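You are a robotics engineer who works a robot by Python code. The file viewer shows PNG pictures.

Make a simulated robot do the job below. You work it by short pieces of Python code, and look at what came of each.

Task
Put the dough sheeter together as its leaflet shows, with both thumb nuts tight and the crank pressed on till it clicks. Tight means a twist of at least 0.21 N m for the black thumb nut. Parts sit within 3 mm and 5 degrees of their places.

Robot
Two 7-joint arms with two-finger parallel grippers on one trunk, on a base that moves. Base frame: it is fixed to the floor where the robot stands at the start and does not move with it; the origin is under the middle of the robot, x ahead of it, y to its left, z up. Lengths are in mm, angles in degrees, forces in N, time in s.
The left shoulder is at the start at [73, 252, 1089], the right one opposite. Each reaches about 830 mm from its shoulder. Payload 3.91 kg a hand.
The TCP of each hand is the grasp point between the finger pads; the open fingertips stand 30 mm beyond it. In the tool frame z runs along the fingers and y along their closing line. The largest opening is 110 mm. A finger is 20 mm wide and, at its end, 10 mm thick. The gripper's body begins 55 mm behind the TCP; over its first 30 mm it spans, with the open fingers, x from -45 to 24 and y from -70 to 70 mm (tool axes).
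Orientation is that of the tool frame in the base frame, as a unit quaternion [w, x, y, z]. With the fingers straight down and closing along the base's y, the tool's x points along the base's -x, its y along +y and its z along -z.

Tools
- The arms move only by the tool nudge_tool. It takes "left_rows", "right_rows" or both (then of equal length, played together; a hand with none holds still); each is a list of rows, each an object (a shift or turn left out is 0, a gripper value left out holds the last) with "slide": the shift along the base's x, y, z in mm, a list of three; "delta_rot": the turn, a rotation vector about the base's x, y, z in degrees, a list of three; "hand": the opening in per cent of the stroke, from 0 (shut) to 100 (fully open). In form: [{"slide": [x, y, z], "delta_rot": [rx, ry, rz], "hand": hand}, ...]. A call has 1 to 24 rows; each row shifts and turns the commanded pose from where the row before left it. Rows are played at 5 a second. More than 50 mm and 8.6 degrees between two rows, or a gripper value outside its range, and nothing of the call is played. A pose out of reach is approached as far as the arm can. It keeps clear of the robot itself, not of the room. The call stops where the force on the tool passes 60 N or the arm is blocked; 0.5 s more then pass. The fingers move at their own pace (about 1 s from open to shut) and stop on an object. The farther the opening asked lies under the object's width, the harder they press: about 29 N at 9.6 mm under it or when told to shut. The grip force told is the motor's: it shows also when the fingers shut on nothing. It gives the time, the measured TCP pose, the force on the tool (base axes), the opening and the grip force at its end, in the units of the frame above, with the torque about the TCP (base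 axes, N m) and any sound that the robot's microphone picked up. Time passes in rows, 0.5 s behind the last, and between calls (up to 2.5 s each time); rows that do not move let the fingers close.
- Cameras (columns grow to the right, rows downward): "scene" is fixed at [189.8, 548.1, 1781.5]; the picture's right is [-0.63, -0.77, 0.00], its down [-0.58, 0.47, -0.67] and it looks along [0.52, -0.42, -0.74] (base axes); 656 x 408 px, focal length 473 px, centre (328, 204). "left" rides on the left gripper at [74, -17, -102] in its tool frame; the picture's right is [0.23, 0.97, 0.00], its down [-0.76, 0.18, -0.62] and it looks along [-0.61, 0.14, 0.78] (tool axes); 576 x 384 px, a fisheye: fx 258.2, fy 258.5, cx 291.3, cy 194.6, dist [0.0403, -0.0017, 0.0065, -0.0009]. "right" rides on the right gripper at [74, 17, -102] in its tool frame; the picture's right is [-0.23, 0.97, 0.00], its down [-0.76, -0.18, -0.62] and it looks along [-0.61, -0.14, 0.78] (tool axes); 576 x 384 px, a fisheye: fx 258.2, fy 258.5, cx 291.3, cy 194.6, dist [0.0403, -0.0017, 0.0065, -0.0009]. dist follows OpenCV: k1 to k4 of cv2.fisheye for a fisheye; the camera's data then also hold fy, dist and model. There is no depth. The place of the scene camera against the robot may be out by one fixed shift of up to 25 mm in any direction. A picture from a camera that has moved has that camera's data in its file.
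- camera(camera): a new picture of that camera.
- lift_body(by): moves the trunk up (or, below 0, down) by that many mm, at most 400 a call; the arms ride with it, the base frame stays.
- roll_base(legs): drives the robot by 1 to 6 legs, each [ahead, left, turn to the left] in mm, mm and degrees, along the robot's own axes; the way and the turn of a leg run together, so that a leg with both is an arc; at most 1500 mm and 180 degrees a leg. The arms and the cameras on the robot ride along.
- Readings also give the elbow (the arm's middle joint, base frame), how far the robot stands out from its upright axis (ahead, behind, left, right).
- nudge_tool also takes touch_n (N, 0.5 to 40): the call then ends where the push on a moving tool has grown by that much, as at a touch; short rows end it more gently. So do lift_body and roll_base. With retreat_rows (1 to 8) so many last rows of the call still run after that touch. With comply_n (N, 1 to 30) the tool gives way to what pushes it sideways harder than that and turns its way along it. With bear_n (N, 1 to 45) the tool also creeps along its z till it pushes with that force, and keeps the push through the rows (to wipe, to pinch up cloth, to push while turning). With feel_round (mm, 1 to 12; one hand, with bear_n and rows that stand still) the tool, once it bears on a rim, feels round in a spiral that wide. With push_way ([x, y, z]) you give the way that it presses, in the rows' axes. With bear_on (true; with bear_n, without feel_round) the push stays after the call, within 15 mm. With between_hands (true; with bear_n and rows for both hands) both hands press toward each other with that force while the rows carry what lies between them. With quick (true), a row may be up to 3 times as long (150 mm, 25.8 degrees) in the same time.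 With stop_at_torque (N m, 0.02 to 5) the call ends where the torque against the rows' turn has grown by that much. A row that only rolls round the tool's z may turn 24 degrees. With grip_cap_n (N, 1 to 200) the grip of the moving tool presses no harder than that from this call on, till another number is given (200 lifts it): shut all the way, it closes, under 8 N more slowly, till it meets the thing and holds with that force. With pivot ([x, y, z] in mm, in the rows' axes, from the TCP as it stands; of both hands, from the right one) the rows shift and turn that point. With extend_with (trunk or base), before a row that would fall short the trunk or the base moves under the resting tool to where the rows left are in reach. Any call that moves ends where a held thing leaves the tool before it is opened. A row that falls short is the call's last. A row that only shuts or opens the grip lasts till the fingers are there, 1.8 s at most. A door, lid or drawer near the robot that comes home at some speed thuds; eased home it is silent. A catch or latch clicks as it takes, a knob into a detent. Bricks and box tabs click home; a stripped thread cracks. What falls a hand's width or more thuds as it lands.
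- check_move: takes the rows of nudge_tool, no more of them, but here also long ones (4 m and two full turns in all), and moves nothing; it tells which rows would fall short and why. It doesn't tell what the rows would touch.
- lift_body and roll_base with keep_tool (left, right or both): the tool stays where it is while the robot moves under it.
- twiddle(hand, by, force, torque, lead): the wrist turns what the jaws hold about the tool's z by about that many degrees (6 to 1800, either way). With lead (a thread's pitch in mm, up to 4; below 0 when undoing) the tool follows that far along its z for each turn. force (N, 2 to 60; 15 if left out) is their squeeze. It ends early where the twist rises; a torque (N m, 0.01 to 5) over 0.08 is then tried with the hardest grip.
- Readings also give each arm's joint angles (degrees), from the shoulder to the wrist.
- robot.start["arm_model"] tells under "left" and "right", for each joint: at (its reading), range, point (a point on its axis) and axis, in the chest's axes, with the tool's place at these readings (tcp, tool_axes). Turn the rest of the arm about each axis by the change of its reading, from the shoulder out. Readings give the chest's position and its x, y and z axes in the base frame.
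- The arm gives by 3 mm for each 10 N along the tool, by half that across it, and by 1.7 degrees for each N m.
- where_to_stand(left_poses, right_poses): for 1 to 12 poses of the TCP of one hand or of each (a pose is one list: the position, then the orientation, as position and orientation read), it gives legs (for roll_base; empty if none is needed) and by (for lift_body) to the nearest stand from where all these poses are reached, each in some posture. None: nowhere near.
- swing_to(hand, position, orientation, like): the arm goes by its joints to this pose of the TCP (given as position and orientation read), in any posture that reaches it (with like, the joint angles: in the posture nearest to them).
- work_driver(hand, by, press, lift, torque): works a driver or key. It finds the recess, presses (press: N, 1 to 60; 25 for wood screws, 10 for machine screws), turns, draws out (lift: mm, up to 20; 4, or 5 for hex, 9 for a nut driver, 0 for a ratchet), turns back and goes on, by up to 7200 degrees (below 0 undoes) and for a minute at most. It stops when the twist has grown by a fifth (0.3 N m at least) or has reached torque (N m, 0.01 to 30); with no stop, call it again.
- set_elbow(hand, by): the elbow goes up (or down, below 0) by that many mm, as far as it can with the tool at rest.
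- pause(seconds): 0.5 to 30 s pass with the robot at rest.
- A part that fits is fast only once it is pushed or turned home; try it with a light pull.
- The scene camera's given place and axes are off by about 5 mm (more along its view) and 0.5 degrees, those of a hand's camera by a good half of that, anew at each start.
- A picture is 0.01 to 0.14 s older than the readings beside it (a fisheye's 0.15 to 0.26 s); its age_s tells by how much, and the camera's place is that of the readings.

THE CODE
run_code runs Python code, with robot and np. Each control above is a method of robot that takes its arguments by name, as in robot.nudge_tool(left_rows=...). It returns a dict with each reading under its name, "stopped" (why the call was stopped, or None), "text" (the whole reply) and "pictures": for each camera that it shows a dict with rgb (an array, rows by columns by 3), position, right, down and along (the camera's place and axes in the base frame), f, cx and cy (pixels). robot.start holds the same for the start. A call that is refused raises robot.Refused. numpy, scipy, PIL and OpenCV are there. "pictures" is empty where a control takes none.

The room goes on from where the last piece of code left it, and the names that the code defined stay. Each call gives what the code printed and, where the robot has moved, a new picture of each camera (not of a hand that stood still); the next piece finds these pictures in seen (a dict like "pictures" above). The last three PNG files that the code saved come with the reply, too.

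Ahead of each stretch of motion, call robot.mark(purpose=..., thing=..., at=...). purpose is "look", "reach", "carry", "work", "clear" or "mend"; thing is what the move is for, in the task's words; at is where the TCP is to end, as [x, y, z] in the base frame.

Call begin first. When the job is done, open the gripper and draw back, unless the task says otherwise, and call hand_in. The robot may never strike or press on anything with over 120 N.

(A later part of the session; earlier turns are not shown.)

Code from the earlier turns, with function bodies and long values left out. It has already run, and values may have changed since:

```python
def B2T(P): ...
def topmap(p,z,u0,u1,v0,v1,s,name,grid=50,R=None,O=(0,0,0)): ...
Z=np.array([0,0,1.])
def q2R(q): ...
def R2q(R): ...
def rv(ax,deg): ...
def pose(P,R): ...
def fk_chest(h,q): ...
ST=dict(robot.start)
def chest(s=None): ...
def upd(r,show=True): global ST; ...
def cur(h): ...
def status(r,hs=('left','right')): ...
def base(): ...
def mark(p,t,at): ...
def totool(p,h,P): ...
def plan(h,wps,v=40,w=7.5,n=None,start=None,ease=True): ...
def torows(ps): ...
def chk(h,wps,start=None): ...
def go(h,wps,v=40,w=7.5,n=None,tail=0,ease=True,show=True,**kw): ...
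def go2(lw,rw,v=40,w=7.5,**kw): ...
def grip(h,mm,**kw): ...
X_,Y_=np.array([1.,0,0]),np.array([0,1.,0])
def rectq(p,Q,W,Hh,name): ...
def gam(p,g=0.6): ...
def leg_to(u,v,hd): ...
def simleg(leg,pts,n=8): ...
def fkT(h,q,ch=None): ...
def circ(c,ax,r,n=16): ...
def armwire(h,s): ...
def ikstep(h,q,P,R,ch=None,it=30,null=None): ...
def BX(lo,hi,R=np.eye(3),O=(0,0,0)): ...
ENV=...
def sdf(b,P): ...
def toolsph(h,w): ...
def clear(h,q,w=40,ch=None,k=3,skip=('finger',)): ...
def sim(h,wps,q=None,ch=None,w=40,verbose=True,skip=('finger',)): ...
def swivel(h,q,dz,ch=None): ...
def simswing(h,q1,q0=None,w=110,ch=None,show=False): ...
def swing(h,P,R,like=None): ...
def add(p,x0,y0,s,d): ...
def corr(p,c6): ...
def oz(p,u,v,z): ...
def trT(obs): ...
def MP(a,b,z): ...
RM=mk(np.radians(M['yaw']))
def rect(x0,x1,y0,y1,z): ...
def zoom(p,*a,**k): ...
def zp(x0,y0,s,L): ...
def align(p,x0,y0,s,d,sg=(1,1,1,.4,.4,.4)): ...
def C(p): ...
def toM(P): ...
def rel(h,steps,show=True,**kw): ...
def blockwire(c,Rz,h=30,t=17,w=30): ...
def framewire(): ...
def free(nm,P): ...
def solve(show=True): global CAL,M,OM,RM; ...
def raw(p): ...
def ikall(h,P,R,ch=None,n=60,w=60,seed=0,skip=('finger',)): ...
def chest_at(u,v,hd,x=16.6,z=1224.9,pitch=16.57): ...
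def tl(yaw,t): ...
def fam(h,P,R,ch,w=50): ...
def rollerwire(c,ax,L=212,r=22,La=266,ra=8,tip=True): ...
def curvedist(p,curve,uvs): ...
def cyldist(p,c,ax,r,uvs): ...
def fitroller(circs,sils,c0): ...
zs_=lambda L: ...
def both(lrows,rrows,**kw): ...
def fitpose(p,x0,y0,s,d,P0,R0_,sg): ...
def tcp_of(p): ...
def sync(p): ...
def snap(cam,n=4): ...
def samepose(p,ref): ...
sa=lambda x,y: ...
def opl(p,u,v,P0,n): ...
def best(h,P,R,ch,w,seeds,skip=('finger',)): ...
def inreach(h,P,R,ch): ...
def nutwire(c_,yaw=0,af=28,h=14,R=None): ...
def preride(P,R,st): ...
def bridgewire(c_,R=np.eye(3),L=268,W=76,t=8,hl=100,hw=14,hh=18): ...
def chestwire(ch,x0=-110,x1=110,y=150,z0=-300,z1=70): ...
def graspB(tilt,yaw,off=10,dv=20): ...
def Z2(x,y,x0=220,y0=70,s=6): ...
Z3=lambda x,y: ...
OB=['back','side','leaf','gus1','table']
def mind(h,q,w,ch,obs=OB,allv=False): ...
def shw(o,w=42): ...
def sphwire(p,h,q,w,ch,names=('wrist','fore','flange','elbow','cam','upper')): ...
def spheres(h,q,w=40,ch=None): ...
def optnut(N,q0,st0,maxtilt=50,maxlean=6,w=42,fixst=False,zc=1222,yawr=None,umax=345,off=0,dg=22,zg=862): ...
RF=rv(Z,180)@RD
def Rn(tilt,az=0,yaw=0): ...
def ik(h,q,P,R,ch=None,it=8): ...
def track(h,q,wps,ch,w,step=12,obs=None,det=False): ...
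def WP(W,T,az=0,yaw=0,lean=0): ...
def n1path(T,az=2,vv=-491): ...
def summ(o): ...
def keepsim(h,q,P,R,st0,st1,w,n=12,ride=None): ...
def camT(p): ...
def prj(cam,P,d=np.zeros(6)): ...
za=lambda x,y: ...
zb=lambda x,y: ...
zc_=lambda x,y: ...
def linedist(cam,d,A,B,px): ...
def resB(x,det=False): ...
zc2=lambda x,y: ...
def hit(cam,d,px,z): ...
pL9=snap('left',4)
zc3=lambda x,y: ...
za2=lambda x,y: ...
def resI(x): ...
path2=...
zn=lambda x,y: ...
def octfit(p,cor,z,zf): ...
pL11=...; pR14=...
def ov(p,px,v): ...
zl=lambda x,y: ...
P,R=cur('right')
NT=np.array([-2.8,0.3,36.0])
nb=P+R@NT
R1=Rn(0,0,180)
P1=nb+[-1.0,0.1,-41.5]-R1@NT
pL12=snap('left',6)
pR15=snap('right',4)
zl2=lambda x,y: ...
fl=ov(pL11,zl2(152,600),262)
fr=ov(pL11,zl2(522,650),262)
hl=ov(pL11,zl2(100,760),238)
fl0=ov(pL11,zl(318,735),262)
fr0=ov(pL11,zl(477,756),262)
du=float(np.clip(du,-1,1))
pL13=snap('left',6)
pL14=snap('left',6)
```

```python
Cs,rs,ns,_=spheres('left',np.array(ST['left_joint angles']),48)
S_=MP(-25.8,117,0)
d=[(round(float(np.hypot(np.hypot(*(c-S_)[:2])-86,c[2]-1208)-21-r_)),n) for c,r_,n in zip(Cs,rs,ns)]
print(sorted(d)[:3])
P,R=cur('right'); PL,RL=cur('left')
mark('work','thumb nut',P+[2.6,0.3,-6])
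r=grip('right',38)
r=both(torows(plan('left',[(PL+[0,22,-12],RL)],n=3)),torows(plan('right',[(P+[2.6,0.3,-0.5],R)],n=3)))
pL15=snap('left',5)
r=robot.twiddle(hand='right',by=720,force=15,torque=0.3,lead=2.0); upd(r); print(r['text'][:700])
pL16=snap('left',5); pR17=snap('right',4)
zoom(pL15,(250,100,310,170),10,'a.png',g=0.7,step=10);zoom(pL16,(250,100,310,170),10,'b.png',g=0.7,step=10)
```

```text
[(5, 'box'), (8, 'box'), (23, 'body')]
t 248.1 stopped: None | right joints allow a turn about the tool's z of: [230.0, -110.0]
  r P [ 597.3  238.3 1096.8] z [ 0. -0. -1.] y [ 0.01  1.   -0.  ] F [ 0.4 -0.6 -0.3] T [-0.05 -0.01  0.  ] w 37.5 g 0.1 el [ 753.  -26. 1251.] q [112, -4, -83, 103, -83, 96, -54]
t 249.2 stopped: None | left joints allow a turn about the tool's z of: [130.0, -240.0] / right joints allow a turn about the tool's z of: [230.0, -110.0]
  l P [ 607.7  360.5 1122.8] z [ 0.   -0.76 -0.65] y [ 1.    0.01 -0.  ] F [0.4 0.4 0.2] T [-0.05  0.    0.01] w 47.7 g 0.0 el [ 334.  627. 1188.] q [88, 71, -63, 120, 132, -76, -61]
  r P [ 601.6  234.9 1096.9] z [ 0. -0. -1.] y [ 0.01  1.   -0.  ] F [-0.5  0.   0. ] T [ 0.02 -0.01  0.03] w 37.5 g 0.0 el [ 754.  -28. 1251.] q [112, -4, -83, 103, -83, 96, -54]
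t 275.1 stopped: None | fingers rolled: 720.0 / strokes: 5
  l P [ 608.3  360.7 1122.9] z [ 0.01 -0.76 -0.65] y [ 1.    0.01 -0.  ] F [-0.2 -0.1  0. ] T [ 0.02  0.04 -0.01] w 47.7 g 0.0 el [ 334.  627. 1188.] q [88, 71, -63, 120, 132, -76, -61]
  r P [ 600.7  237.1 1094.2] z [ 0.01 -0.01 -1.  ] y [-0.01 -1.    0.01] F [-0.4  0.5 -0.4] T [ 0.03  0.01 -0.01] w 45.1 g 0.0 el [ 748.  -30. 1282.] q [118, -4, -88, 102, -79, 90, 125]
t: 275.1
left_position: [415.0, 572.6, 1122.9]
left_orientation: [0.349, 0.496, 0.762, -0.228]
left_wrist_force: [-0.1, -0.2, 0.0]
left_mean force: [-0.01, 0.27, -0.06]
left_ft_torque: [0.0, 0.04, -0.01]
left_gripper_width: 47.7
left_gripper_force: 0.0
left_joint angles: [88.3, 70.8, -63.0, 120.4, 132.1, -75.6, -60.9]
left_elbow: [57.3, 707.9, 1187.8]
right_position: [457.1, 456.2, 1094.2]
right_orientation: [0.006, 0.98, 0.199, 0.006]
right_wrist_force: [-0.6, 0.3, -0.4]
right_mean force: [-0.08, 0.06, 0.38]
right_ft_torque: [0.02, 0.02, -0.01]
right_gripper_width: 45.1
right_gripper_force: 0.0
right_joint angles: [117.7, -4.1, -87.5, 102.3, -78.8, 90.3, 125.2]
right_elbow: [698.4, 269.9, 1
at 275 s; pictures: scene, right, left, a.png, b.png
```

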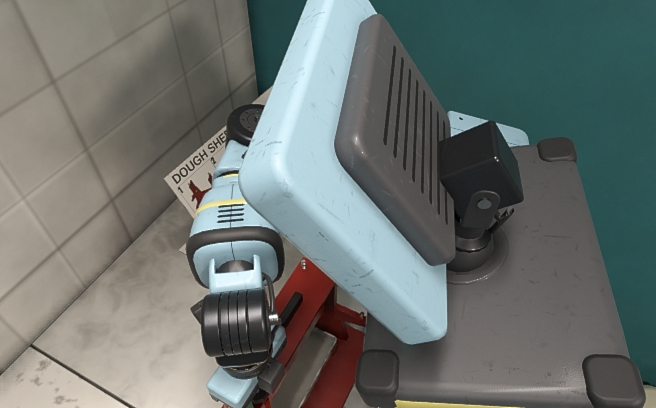

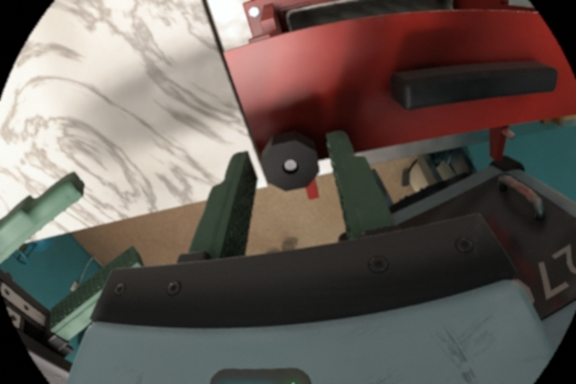

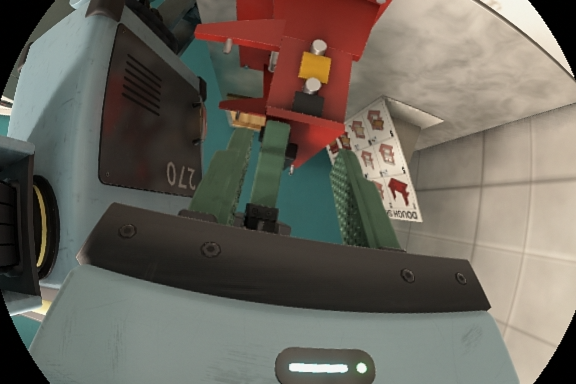

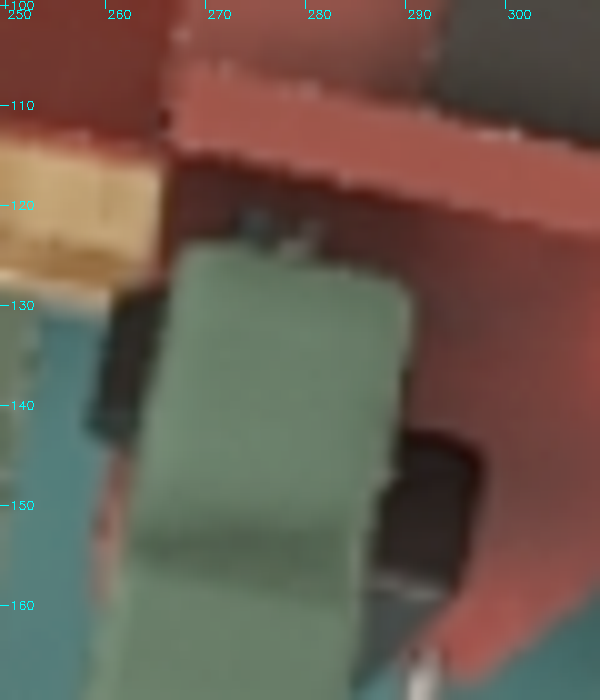

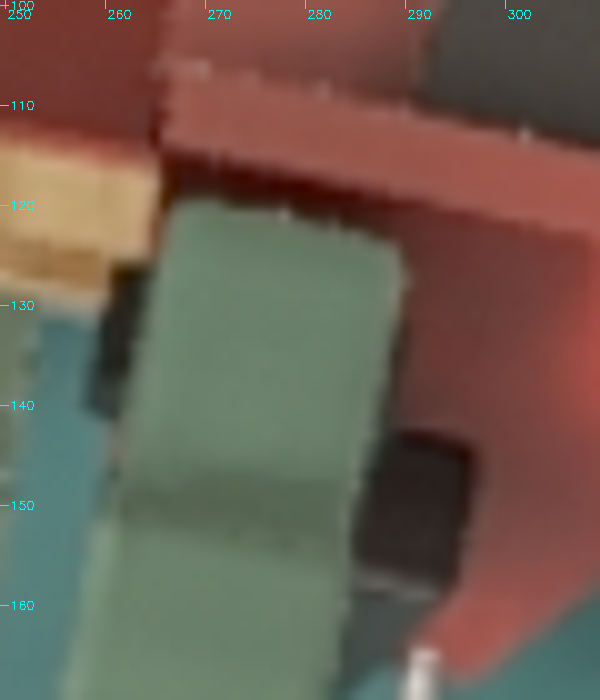

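```python
mark('work','thumb nut',cur('right')[0]+[0,0,-3])
r=robot.twiddle(hand='right',by=1440,force=15,torque=0.3,lead=1.25); upd(r)
print([l for l in r['text'].split('\n') if not l.startswith(('left_','right_','chest'))])
pL17=snap('left',5); pR18=snap('right',5)
zoom(pL17,(250,100,310,170),10,'a.png',g=0.7,step=10);zoom(pR18,(220,90,380,230),6,'b.png',g=0.7,step=20)
```

```text
t 311.1 stopped: the twist at the wrist rose to the torque asked for | fingers rolled: 728.0 / strokes: 6 / stopped: the twist at the wrist rose to the torque asked for
  l P [ 608.2  360.7 1122.9] z [ 0.01 -0.76 -0.65] y [ 1.    0.01 -0.  ] F [ 0.4  0.1 -0.1] T [ 0.04  0.01 -0.02] w 47.7 g 0.1 el [ 334.  627. 1188.] q [88, 71, -63, 120, 132, -76, -61]
  r P [ 599.3  237.5 1092.1] z [-0.   -0.01 -1.  ] y [ 0.32 -0.95  0.01] F [-0.4 -0.4  0.6] T [0.01 0.03 0.  ] w 45.6 g 0.0 el [ 754.  -30. 1264.] q [114, -4, -85, 103, -81, 93, 107]
['t: 311.1', 'trunk travel left (down, up): [-473.0, 42.0]', 'robot x, y, heading: [301.6, 178.2, 41.9]', 'stands out: [450.0, 280.0, 631.0, 311.0]', 'fingers rolled: 728.0', 'strokes: 6', 'stopped: the twist at the wrist rose to the torque asked for']
at 311 s; pictures: scene, right, a.png, b.png
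```

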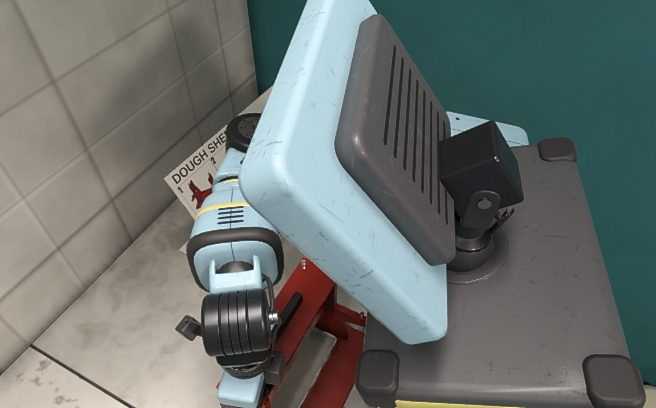

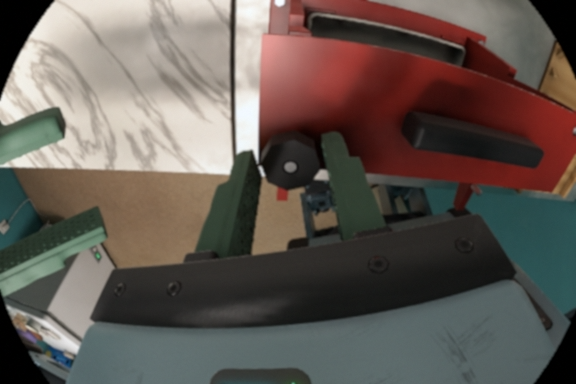

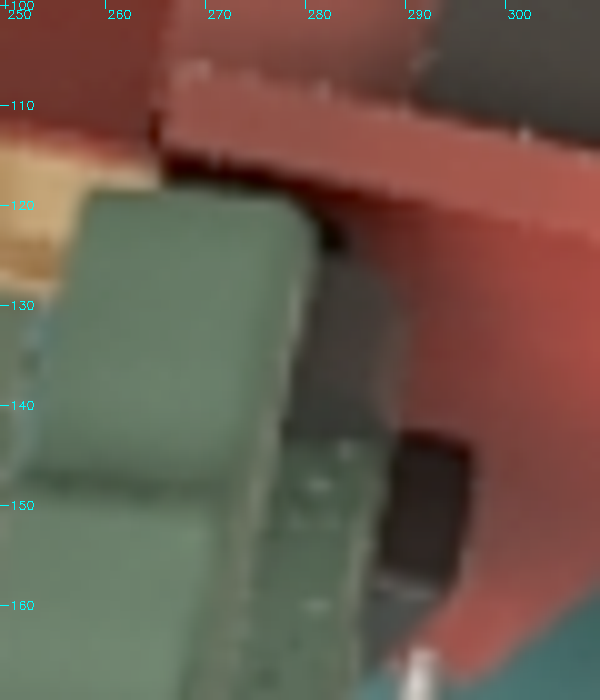

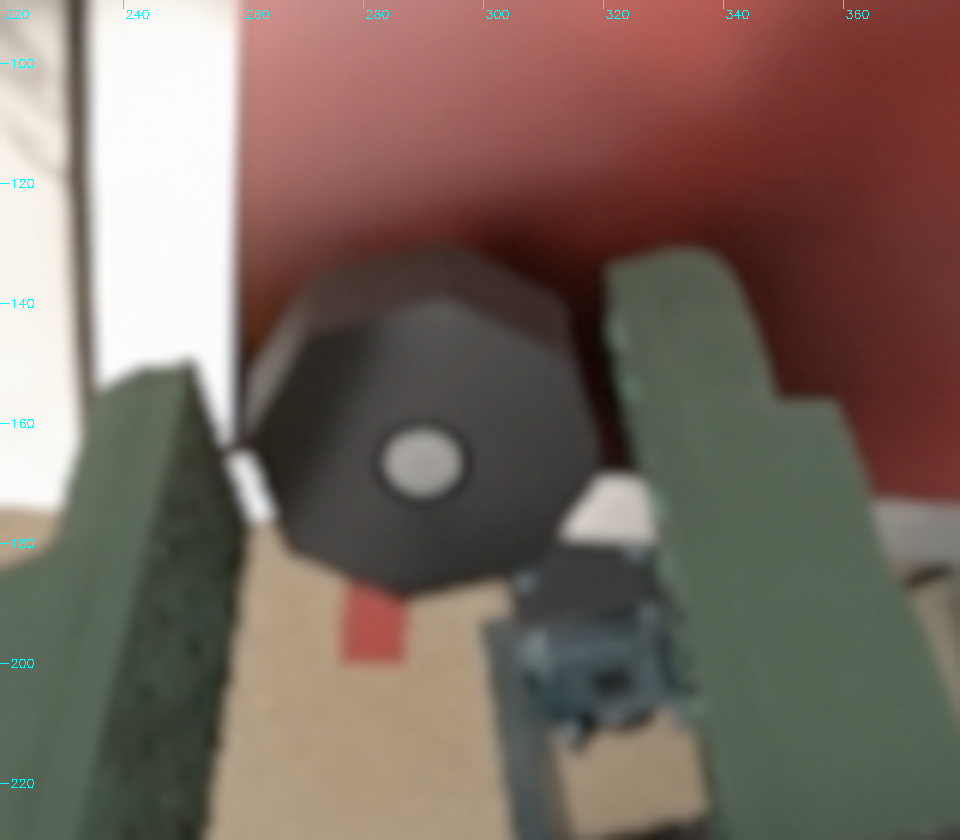

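```python
N1=np.array([1085.5,-490,850.6])
P,R=cur('right'); qr=np.array(ST['right_joint angles'])
toG=[(P+[0,0,30],R),(P+[60,-90,62],Rn(0,0,12)),(np.array([810,-130,1168.]),Rn(1,0,0)),(np.array([950,-474,1160.]),Rn(3,0,0)),path2[0]]
def n1grasp(T,az,off=0):
    R=Rn(T,az); low=R@np.array([-10,0,30.]); 
    G=N1-R[:,2]*20+R[:,1]*off; G[2]=853-low[2]; return G,R
q1,o=track('right',qr,toG,None,46,step=6,det=True)
for T in (36,42,47,52):
  for az,off in ((0,3),(1.5,0),(3,-2),(1,2)):
    G,Rg=n1grasp(T,az,off); W=G-190*Rg[:,2]
    wps=[path2[1],WP((962,-495,1160),25,1),WP((W[0]+12,W[1],W[2]+55),T-9,1),(G,Rg)]
    q,o=track('right',q1,wps,None,46,step=6)
    print(T,az,off,W.round(),summ(o),clear('right',q,46,k=4),q.round())
```

```text
[ 600.  234. 1123.] ((np.float64(100.0), 'table', 'finger'), 93, np.float64(0.0), array([117.,  -4., -82., 102., -78.,  95., 106.]), array([ 750.,  -33., 1281.]))
[ 660.  144. 1155.] ((np.float64(100.0), 'table', 'finger'), 95, np.float64(0.0), array([118.,  15., -78., 113., -74.,  99., 107.]), array([ 781., -135., 1290.]))
[ 810. -130. 1168.] ((np.float64(96.9), 'side', 'elbow'), 99, np.float64(0.1), array([115.,  64., -74., 119., -76., 109.,  75.]), array([ 708., -402., 1251.]))
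[ 950. -474. 1160.] ((np.float64(13.0), 'leaf', 'finger'), 109, np.float64(0.1), array([ 115.,   77.,  -75.,   62., -100.,  109.,    2.]), array([ 652., -454., 1241.]))
[1010. -485. 1115.] ((np.float64(8.0), 'leaf', 'finger'), 91, np.float64(0.0), array([109.,  74., -76.,  54., -99.,  91.,  -3.]), array([ 670., -441., 1231.]))
36 0 3 [ 962. -493. 1037.] (-3.0, 'leaf', 'neck', [10, 8, 2, -3], 35, 0.1) [(-3, 'neck', 'leaf'), (10, 'body', 'side'), (38, 'cam', 'back'), (51, 'box', 'table')] [ 75.  67. -77.  42. -77.  35. -15.]
36 1.5 0 [ 962. -493. 1037.] (-3.0, 'leaf', 'neck', [10, 8, 2, -3], 35, 0.1) [(-2, 'neck', 'leaf'), (10, 'body', 'side'), (37, 'cam', 'back'), (51, 'box', 'table')] [ 74.  67. -76.  42. -75.  35. -17.]
36 3 -2 [ 962. -494. 1037.] (-2.4, 'leaf', 'neck', [10, 8, 3, -2], 36, 0.1) [(-2, 'neck', 'leaf'), (10, 'body', 'side'), (37, 'cam', 'back'), (51, 'box', 'table')] [ 74.  67. -75.  41. -74.  36. -20.]
36 1 2 [ 962. -494. 1037.] (-2.5, 'leaf', 'neck', [10, 8, 2, -2], 35, 0.1) [(-2, 'neck', 'leaf'), (9, 'body', 'side'), (37, 'cam', 'back'), (51, 'box', 'table')] [ 74.  67. -76.  42. -76.  35. -17.]
42 0 3 [ 945. -493. 1023.] (2.4, 'leaf', 'neck', [10, 8, 8, 2], 25, 0.1) [(2, 'neck', 'leaf'), (10, 'body', 'side'), (42, 'box', 'table'), (54, 'cam', 'back')] [ 71.  70. -77.  48. -75.  25. -14.]
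42 1.5 0 [ 945. -494. 1023.] (2.9, 'leaf', 'neck', [10, 8, 8, 3], 26, 0.1) [(2, 'neck', 'leaf'), (10, 'body', 'side'), (42, 'box', 'table'), (54, 'cam', 'back')] [ 71.  70. -76.  48. -73.  26. -17.]
42 3 -2 [ 945. -495. 1023.] (4.1, 'leaf', 'neck', [10, 8, 8, 4], 27, 0.1) [(4, 'neck', 'leaf'), (9, 'body', 'side'), (42, 'box', 'table'), (53, 'cam', 'back')] [ 70.  70. -75.  47. -70.  27. -21.]
42 1 2 [ 945. -494. 1023.] (3.5, 'leaf', 'neck', [10, 8, 8, 4], 26, 0.1) [(3, 'neck', 'leaf'), (9, 'body', 'side'), (42, 'box', 'table'), (54, 'cam', 'back')] [ 71.  70. -77.  47. -73.  26. -16.]
47 0 3 [ 932. -493. 1010.] (6.1, 'leaf', 'neck', [10, 8, 8, 6], 18, 0.2) [(6, 'neck', 'leaf'), (10, 'body', 'side'), (35, 'box', 'table'), (68, 'cam', 'back')] [ 69.  72. -77.  51. -72.  18. -15.]
47 1.5 0 [ 932. -494. 1010.] (6.8, 'leaf', 'neck', [10, 8, 8, 7], 18, 0.1) [(6, 'neck', 'leaf'), (10, 'body', 'side'), (35, 'box', 'table'), (67, 'cam', 'back')] [ 68.  71. -76.  51. -69.  18. -19.]
47 3 -2 [ 932. -496. 1010.] (7.6, 'side', 'body', [10, 8, 8, 8], 19, 0.1) [(8, 'neck', 'leaf'), (9, 'body', 'side'), (35, 'box', 'table'), (67, 'cam', 'back')] [ 67.  71. -74.  50. -66.  19. -24.]
47 1 2 [ 932. -495. 1010.] (7.3, 'leaf', 'neck', [10, 8, 8, 7], 18, 0.1) [(7, 'neck', 'leaf'), (9, 'body', 'side'), (35, 'box', 'table'), (67, 'cam', 'back')] [ 68.  71. -76.  51. -69.  18. -19.]
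52 0 3 [ 920. -493.  996.] (8.3, 'side', 'body', [10, 8, 8, 9], 11, 0.2) [(8, 'neck', 'leaf'), (10, 'body', 'side'), (27, 'box', 'table'), (70, 'body', 'gus1')] [ 64.  72. -75.  53. -67.  11. -20.]
52 1.5 0 [ 920. -494.  996.] (8.3, 'side', 'body', [10, 8, 8, 10], 12, 0.2) [(9, 'neck', 'leaf'), (10, 'body', 'side'), (27, 'box', 'table'), (70, 'body', 'gus1')] [ 62.  72. -72.  53. -62.  12. -26.]
52 3 -2 [ 920. -497.  996.] (7.1, 'side', 'body', [10, 8, 7, 8], 13, 0.2) [(9, 'body', 'side'), (11, 'neck', 'leaf'), (27, 'box', 'table'), (71, 'body', 'gus1')] [ 61.  72. -69.  52. -58.  13. -32.]
52 1 2 [ 920. -495.  996.] (8.3, 'side', 'body', [10, 8, 8, 9], 12, 0.2) [(9, 'body', 'side'), (10, 'neck', 'leaf'), (27, 'box', 'table'), (71, 'body', 'gus1')] [ 63.  72. -73.  53. -63.  12. -25.]
at 311 s; pictures: none, as the robot has not moved
```

```python
G,Rg=n1grasp(47,1.5,0); W=G-190*Rg[:,2]
toG=[(P+[0,0,30],R),(P+[60,-90,62],Rn(0,0,12)),(np.array([810,-130,1168.]),Rn(1,0,0)),(np.array([948,-479,1163.]),Rn(3,0,0)),WP((967,-488,1300),13,0)]
dn=[path2[1],WP((962,-494,1160),25,1),WP((W[0]+10,W[1],W[2]+42),40,1)]
q,o=track('right',qr,toG+dn+[(G,Rg)],None,46,step=6); print(summ(o))
if summ(o)[0]>5:
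    mark('reach','thumb nut',G)
    r=go('right',toG,v=42,w=6)
    print(np.array(ST['right_joint angles']))
    q,o=track('right',np.array(ST['right_joint angles']),dn+[(G,Rg)],None,46,step=6); print(summ(o))
    if not r['stopped'] and summ(o)[0]>5:
        r=go('right',dn,v=12,w=4,touch_n=8)
        pR19=snap('right',6)
        zoom(pR19,(180,40,420,240),5,'a.png',g=0.7,step=20)
```

```text
(6.8, 'leaf', 'neck', [100, 100, 97, 17, 13, 10, 9, 9, 7], 19, 0.1)
t 316.3 stopped: None | right joints allow a turn about the tool's z of: [170.0, -170.0]
  r P [1008.7 -485.1 1114.5] z [ 0.22 -0.   -0.98] y [-0.01 -1.    0.  ] F [ 0.5 -0.4 -0.2] T [0.02 0.01 0.  ] w 45.6 g 0.0 el [ 669. -439. 1231.] q [112, 74, -80, 54, -97, 90, -2]
[112.5  74.1 -80.5  53.7 -97.3  90.5  -2.5]
(6.8, 'leaf', 'neck', [10, 9, 9, 7], 18, 0.1)
t 325.4 stopped: None | right joints allow a turn about the tool's z of: [180.0, -160.0]
  r P [1065.1 -491.7  904.7] z [ 0.64  0.01 -0.77] y [ 0.02 -1.   -0.  ] F [ 0.4  0.  -0.3] T [-0.01 -0.01 -0.01] w 45.6 g 0.0 el [ 658. -444. 1160.] q [76, 74, -81, 53, -77, 29, -10]
at 325 s; pictures: scene, right, a.png
```

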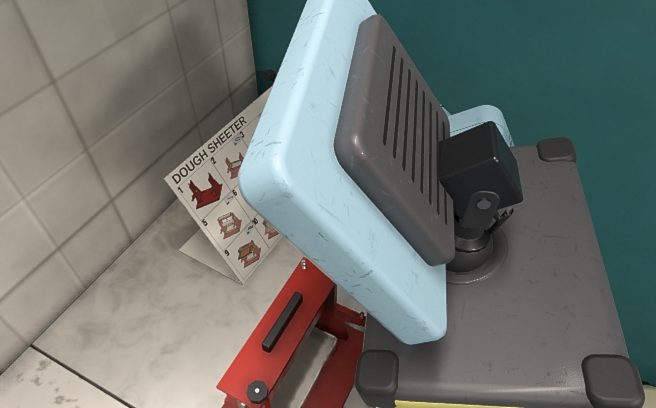

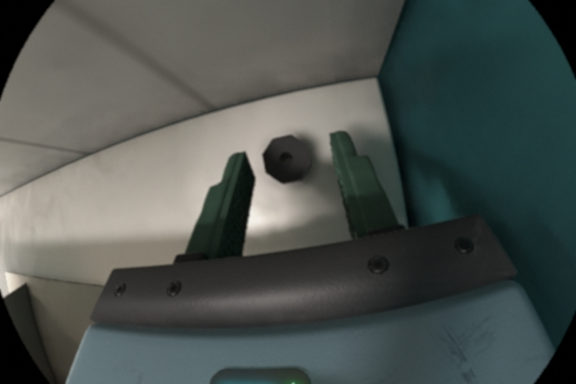

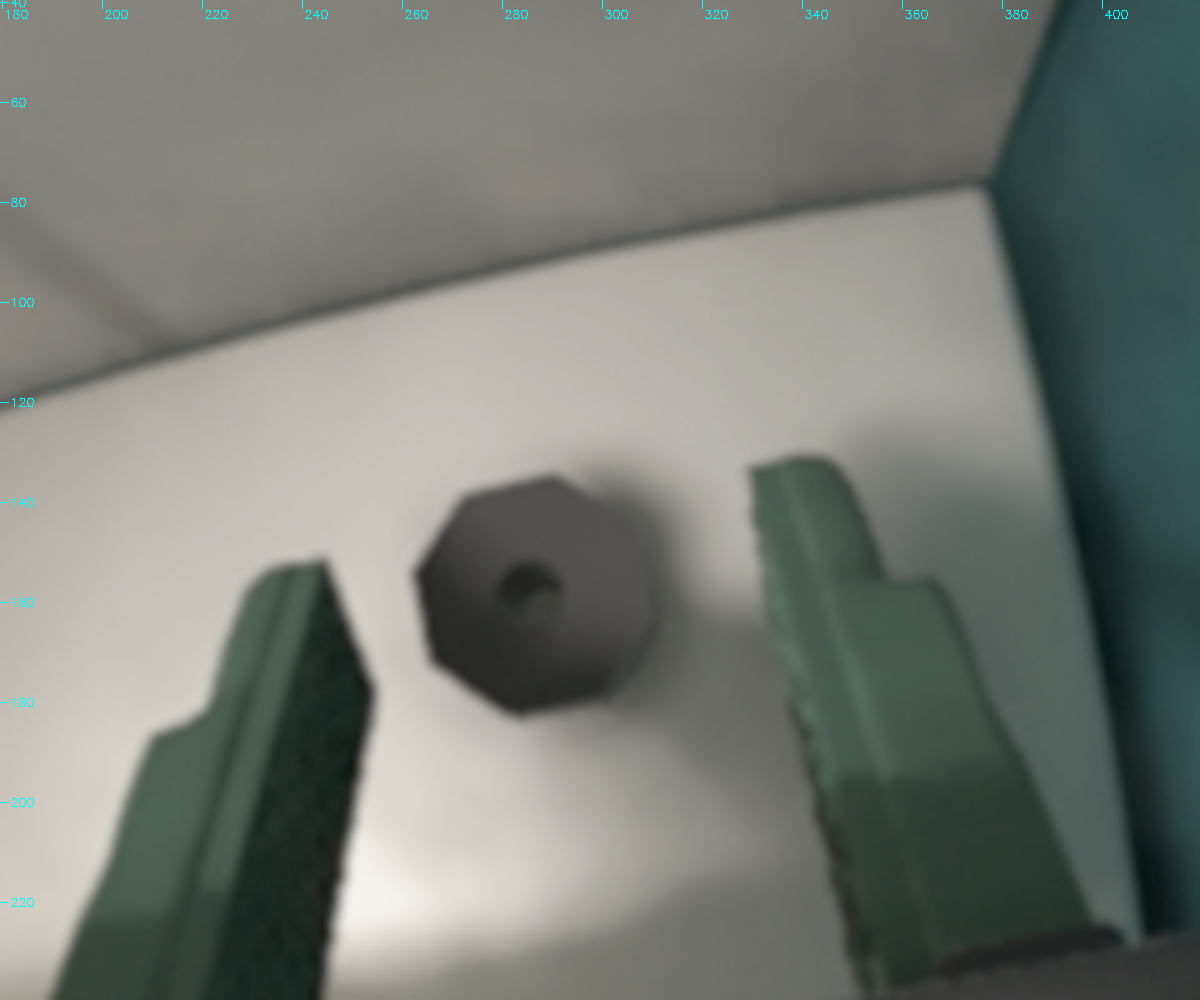

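```python
P,R=cur('right'); print(P)
for z in (864,867,870):
    x=octfit(pR19,{0:(556,473),-1:(463,495),-2:(412,571),-3:(430,661)},z,zn); print(z,x.round(1),x[2]*1.8478,oz(pR19,*zn(530,592),z).round(1))
print('wall',oz(pR19,*zn(1060,470),850.6),oz(pR19,*zn(1140,920),850.6))
N1=np.r_[oz(pR19,*zn(530,592),868)[:2],850.6]
G,Rg=n1grasp(47,1.5,1.0)
q,o=track('right',np.array(ST['right_joint angles']),[(G,Rg)],None,46,step=4); print(G,summ(o))
mark('reach','thumb nut',G)
r=go('right',[(G,Rg)],v=5,w=2,touch_n=5)
pR20=snap('right',4)
if not r['stopped']:
    r=grip('right',0)
pR21=snap('right',6); PN1,RN1=cur('right')
zoom(pR20,(180,40,420,240),4,'b.png',g=0.7,step=20)
zoom(pR21,(180,40,420,240),5,'a.png',g=0.7,step=20)
```

```text
[1064.66 -492.19  906.76]
864 [1086.6 -486.8   16.2  -20.7] 29.97532910394235 [1086.6 -486.8  864. ]
867 [1086.  -487.2   15.9  -20.7] 29.431608012212227 [1086.  -487.2  867. ]
870 [1085.5 -487.7   15.6  -20.7] 28.887886810316804 [1085.5 -487.7  870. ]
wall [1093.7  -561.98  850.6 ] [1029.75 -562.38  850.6 ]
[1071.25 -488.74  880.77] (5.5, 'leaf', 'neck', [6], 18, 0.1)
t 327.2 stopped: None | right joints allow a turn about the tool's z of: [250.0, -150.0]
  r P [1072.1 -488.   879.3] z [ 0.73  0.02 -0.69] y [ 0.03 -1.   -0.  ] F [1.  0.2 0.9] T [ 0.    0.   -0.02] w 45.6 g 0.0 el [ 660. -437. 1143.] q [68, 71, -77, 51, -68, 18, -19]
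t 328.2 stopped: None | right joints allow a turn about the tool's z of: [250.0, -150.0]
  r P [1070.9 -488.7  880.2] z [ 0.73  0.02 -0.68] y [ 0.03 -1.   -0.  ] F [ 1.  -0.7  1.5] T [-0.01 -0.02  0.  ] w 28.8 g 28.6 el [ 657. -438. 1141.] q [68, 72, -77, 51, -68, 18, -19]
at 328 s; pictures: scene, right, b.png, a.png
```

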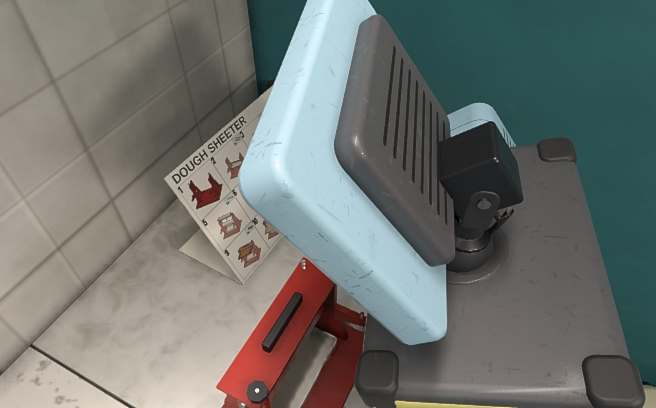

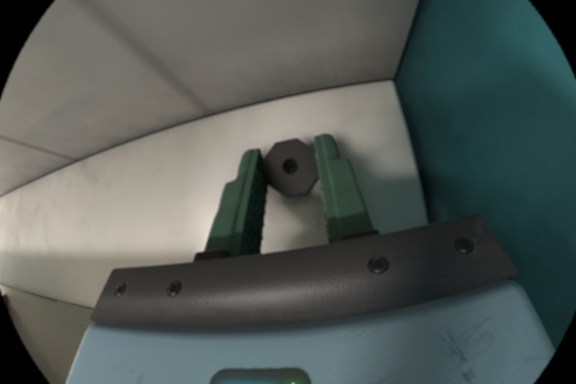

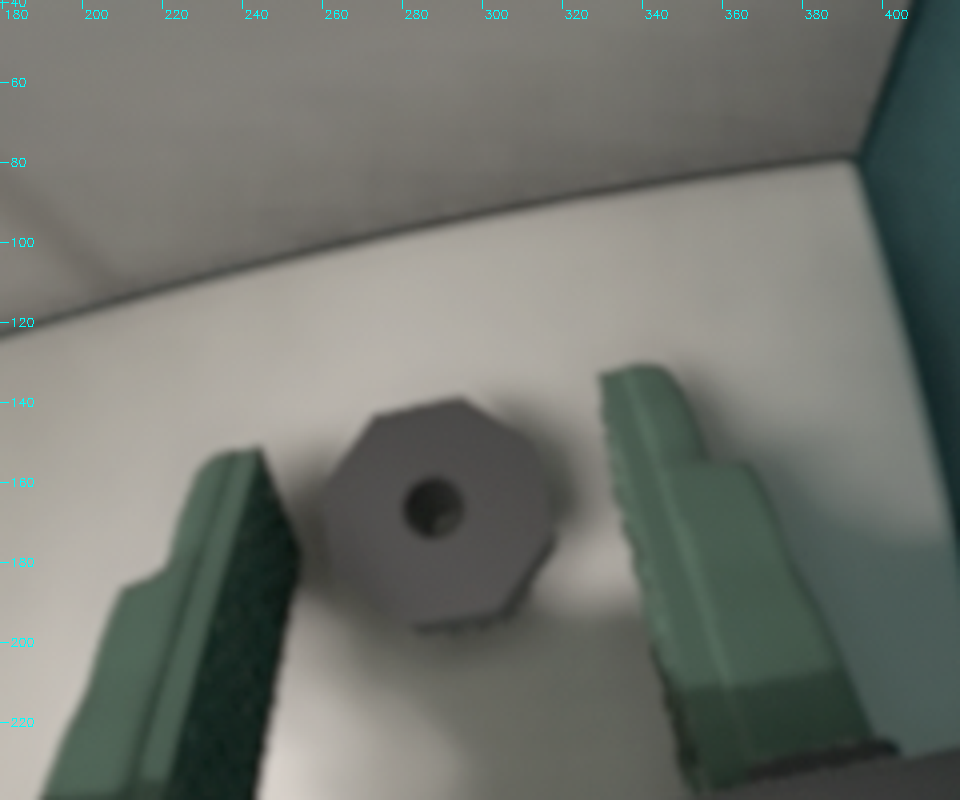

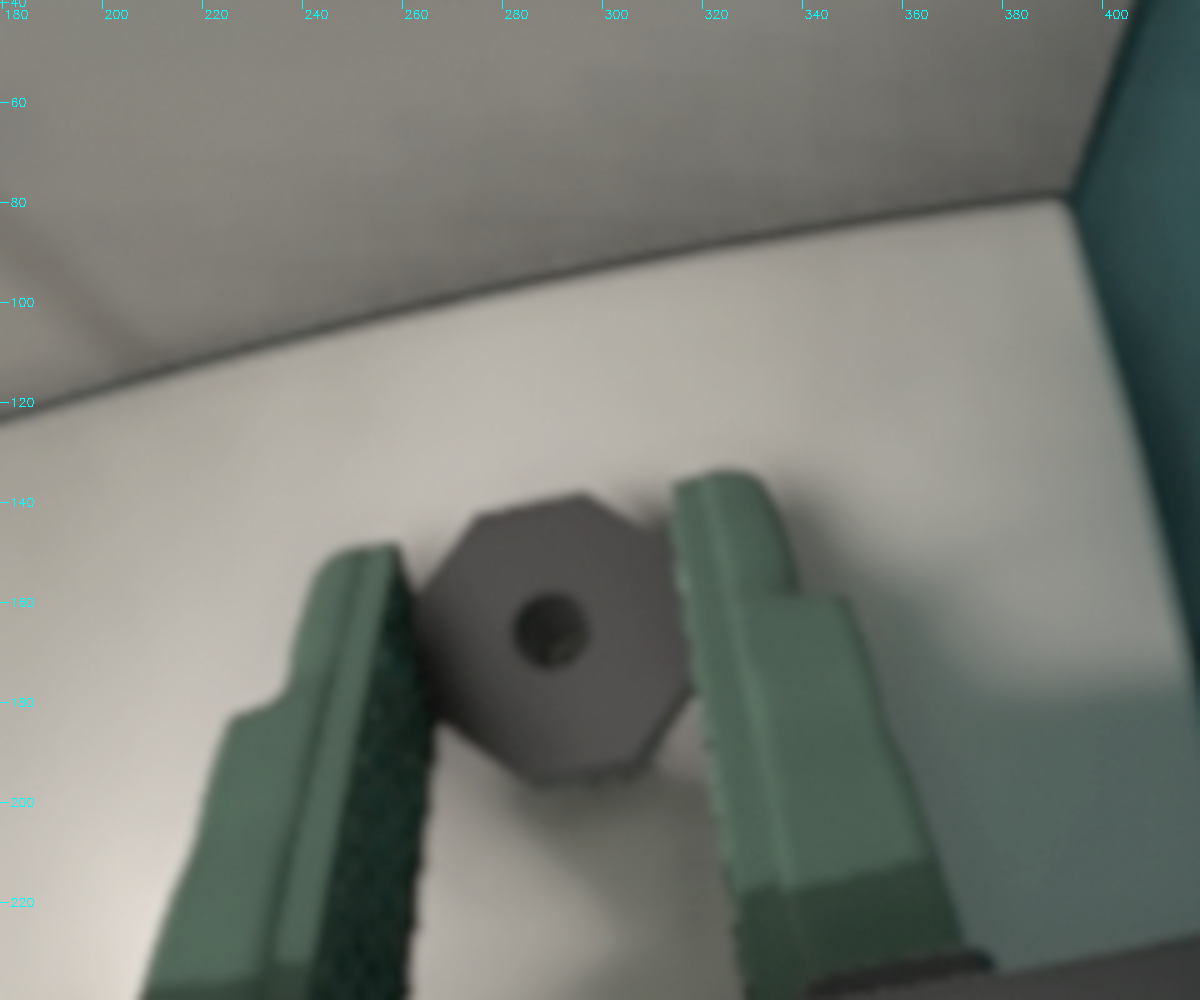

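```python
ENV['bridge']=(MP(0,0,1051.7),RM,np.array([38,136,4.])); ENV['handle']=(MP(0,0,1067),RM,np.array([8,50,12.])); ENV['nutL']=(MP(-25.8,117,1065),RM,np.array([16,16,9.]))
OBM=OB+['bridge','handle','cheekR','armR']
for z in (866,868.5,871):
    x=octfit(pR21,{0:(584,490),-1:(475,515)},z,zn); h_=oz(pR21,*zn(552,629),z); print(z,h_.round(1),(RN1.T@(h_-PN1)).round(1),np.linalg.norm(oz(pR21,*zn(584,490),z)-h_)*1.8478,np.linalg.norm(oz(pR21,*zn(475,515),z)-h_)*1.8478)
h_=oz(pR21,*zn(552,629),868); NT1=RN1.T@(h_-[0,0,18]-PN1); print(NT1)
qr=np.array(ST['right_joint angles'])
up=[WP((W[0]+10,-493,W[2]+42),40,1),dn[1],dn[0],WP((967,-487,1300),16,0)]
SR_=MP(25.8,-117,1073.6)
for az in (100,120,135,150,180):
    Rs=rv(Z,az-1.5)@RN1
    wps=[(np.array([960,-476,1165.]),Rn(8,0,0)),(np.array([810,-200,1165.]),rv(Z,az*0.45)@Rn(15,0,0)),(SR_+[0,0,25]-Rs@NT1,Rs),(SR_+[0,0,-12]-Rs@NT1,Rs),(SR_+[0,0,23],rv(Z,az)@RF)]
    print(az); q,o=track('right',qr,up+wps,None,29,step=8,obs=OBM)
    for x in o[3:]: print('   ',x)
    print(chk('right',up+wps)['text'][:0])
```

```text
866 [1086.2 -490.   866. ] [-1.7  0.3 21.9] 30.505695128490025 30.493513905382066
868.5 [1085.5 -490.4  868.5] [-0.3  0.6 19.6] 29.948328437450833 29.936369776325915
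871 [1084.8 -490.7  871. ] [ 1.   1.  17.4] 29.390961746412383 29.379225647271284
[-13.79   0.56  32.32]
100
    ((np.float64(10.9), 'side', 'body'), 75, np.float64(0.1), array([110.,  74., -77.,  53., -98.,  88.,  -3.]), array([ 670., -441., 1232.]))
    ((np.float64(17.1), 'side', 'body'), 89, np.float64(0.1), array([117.,  78., -76.,  64., -99., 104.,   2.]), array([ 647., -457., 1241.]))
    ((np.float64(13.1), 'side', 'elbow'), 96, np.float64(0.2), array([116.,  84., -74., 126., -78.,  96.,  17.]), array([ 618., -475., 1236.]))
    ((np.float64(17.6), 'side', 'elbow'), 60, np.float64(20.2), array([ 67.,  66., -34., 144., -73.,  68., -11.]), array([ 677., -422., 1138.]))
    ((np.float64(13.5), 'bridge', 'finger'), 71, np.float64(22.8), array([ 43.,  47., -12., 144., -85.,  87., -13.]), array([ 655., -368., 1021.]))
    ((np.float64(9.7), 'bridge', 'finger'), 95, np.float64(22.5), array([ 91.,  33., -58., 140., -81., 115.,  23.]), array([ 780., -242., 1152.]))
CHK right right hand would fall short: row 7, 8, 9 (row 7: joint 4 at its end (1 is at the shoulder); short by 92.0 mm and 23.0 degrees; another posture of the arm reaches the last pose; with extend_with the robot looks for a place from which the rows are in reach)

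120
    ((np.float64(10.9), 'side', 'body'), 75, np.float64(0.1), array([110.,  74., -77.,  53., -98.,  88.,  -3.]), array([ 670., -441., 1232.]))
    ((np.float64(17.1), 'side', 'body'), 89, np.float64(0.1), array([117.,  78., -76.,  64., -99., 104.,   2.]), array([ 647., -457., 1241.]))
    ((np.float64(13.1), 'side', 'elbow'), 95, np.float64(0.2), array([116.,  84., -74., 124., -76.,  95.,   7.]), array([ 617., -476., 1235.]))
    ((np.float64(20.7), 'side', 'elbow'), 59, np.float64(0.1), array([104.,  71., -77., 139., -55.,  59., -40.]), array([ 682., -431., 1217.]))
    ((np.float64(12.3), 'bridge', 'finger'), 55, np.float64(0.1), array([ 99.,  72., -80., 140., -60.,  55., -43.]), array([ 679., -433., 1205.]))
    ((np.float64(9.5), 'bridge', 'finger'), 58, np.float64(0.0), array([121.,  40., -88., 140., -75.,  89.,  -2.]), array([ 770., -281., 1285.]))
CHK right every row is in reach

135
    ((np.float64(10.9), 'side', 'body'), 75, np.float64(0.1), array([110.,  74., -77.,  53., -98.,  88.,  -3.]), array([ 670., -441., 1232.]))
    ((np.float64(17.1), 'side', 'body'), 89, np.float64(0.1), array([117.,  78., -76.,  64., -99., 104.,   2.]), array([ 647., -457., 1241.]))
    ((np.float64(13.2), 'side', 'elbow'), 95, np.float64(0.2), array([116.,  84., -74., 123., -75.,  95.,  -1.]), array([ 617., -475., 1235.]))
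    ((np.float64(23.0), 'side', 'elbow'), 68, np.float64(0.1), array([102.,  65., -76., 132., -48.,  68., -54.]), array([ 708., -404., 1211.]))
    ((np.float64(12.3), 'bridge', 'finger'), 66, np.float64(0.1), array([ 98.,  65., -79., 133., -52.,  66., -57.]), array([ 705., -407., 1198.]))
    ((np.float64(9.5), 'bridge', 'finger'), 67, np.float64(0.0), array([120.,  40., -87., 140., -75.,  89., -17.]), array([ 771., -281., 1282.]))
CHK right every row is in reach

150
    ((np.float64(10.9), 'side', 'body'), 75, np.float64(0.1), array([110.,  74., -77.,  53., -98.,  88.,  -3.]), array([ 670., -441., 1232.]))
    ((np.float64(17.1), 'side', 'body'), 89, np.float64(0.1), array([117.,  78., -76.,  64., -99., 104.,   2.]), array([ 647., -457., 1241.]))
    ((np.float64(13.5), 'side', 'elbow'), 95, np.float64(0.2), array([115.,  84., -74., 122., -73.,  95.,  -8.]), array([ 619., -475., 1235.]))
    ((np.float64(24.3), 'side', 'elbow'), 79, np.float64(0.1), array([101.,  58., -75., 125., -44.,  79., -65.]), array([ 733., -372., 1205.]))
    ((np.float64(12.3), 'bridge', 'finger'), 76, np.float64(0.1), array([ 97.,  58., -78., 126., -49.,  76., -68.]), array([ 730., -374., 1191.]))
    ((np.float64(9.5), 'bridge', 'finger'), 77, np.float64(0.0), array([118.,  40., -86., 140., -75.,  91., -32.]), array([ 773., -280., 1274.]))
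CHK right every row is in reach

180
    ((np.float64(10.9), 'side', 'body'), 75, np.float64(0.1), array([110.,  74., -77.,  53., -98.,  88.,  -3.]), array([ 670., -441., 1232.]))
    ((np.float64(17.1), 'side', 'body'), 89, np.float64(0.1), array([117.,  78., -76.,  64., -99., 104.,   2.]), array([ 647., -457., 1241.]))
    ((np.float64(14.3), 'side', 'elbow'), 97, np.float64(0.2), array([115.,  83., -74., 120., -71.,  97., -22.]), array([ 623., -473., 1235.]))
    ((np.float64(27.7), 'side', 'elbow'), 93, np.float64(0.1), array([101.,  43., -75., 115., -42.,  99., -82.]), array([ 772., -296., 1198.]))
    ((np.float64(12.3), 'bridge', 'finger'), 97, np.float64(0.1), array([ 97.,  44., -77., 115., -46.,  97., -85.]), array([ 769., -299., 1180.]))
    ((np.float64(9.5), 'bridge', 'finger'), 94, np.float64(0.0), array([113.,  39., -80., 140., -77.,  95., -61.]), array([ 777., -276., 1251.]))
CHK right every row is in reach
at 328 s; pictures: scene
```

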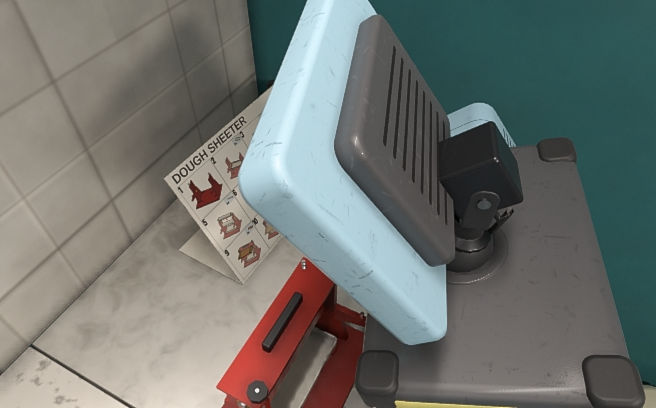

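```python
az=150; Rs=rv(Z,az-1.5)@RN1; da=rv(Z,az)@X_
wps=[(np.array([958,-476,1166.]),Rn(8,0,0)),(np.array([825,-180,1165.]),rv(Z,az*0.45)@Rn(13,0,0)),(SR_+[0,0,12]-28*da-Rs@NT1,Rs)]
q,o=track('right',qr,up+wps,None,29,step=6,obs=OBM); print(summ(o))
if summ(o)[0]>4:
    mark('carry','thumb nut',SR_+[0,0,-12]-Rs@NT1)
    r=go('right',up,v=16,w=4)
    if not r['stopped']: r=go('right',wps,v=38,w=8.2)
    pR22=snap('right',6); pL18=snap('left',6)
    zoom(pR22,(180,40,420,240),5,'a.png',g=0.8,step=20)
    zoom(pL18,(250,100,340,200),10,'b.png',g=0.8,step=10)
```

```text
(6.6, 'leaf', 'neck', [7, 8, 9, 11, 17, 19, 38], 20, 0.1)
t 332.1 stopped: None | right joints allow a turn about the tool's z of: [170.0, -170.0]
  r P [1018.6 -484.8 1114.2] z [ 0.27 -0.   -0.96] y [-0. -1.  0.] F [-0.7  0.7  0. ] T [ 0.03 -0.    0.  ] w 28.8 g 28.9 el [ 667. -441. 1231.] q [111, 74, -79, 54, -98, 88, -2]
t 337.1 stopped: None | right joints allow a turn about the tool's z of: [270.0, -110.0]
  r P [ 689.7  -15.9 1119. ] z [-0.64  0.36 -0.68] y [ 0.5   0.87 -0.  ] F [ 0.1 -0.9 -0.4] T [ 0.03 -0.    0.  ] w 28.8 g 28.7 el [ 725. -380. 1196.] q [98, 59, -74, 121, -45, 82, -70]
at 337 s; pictures: scene, right, a.png, b.png
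```

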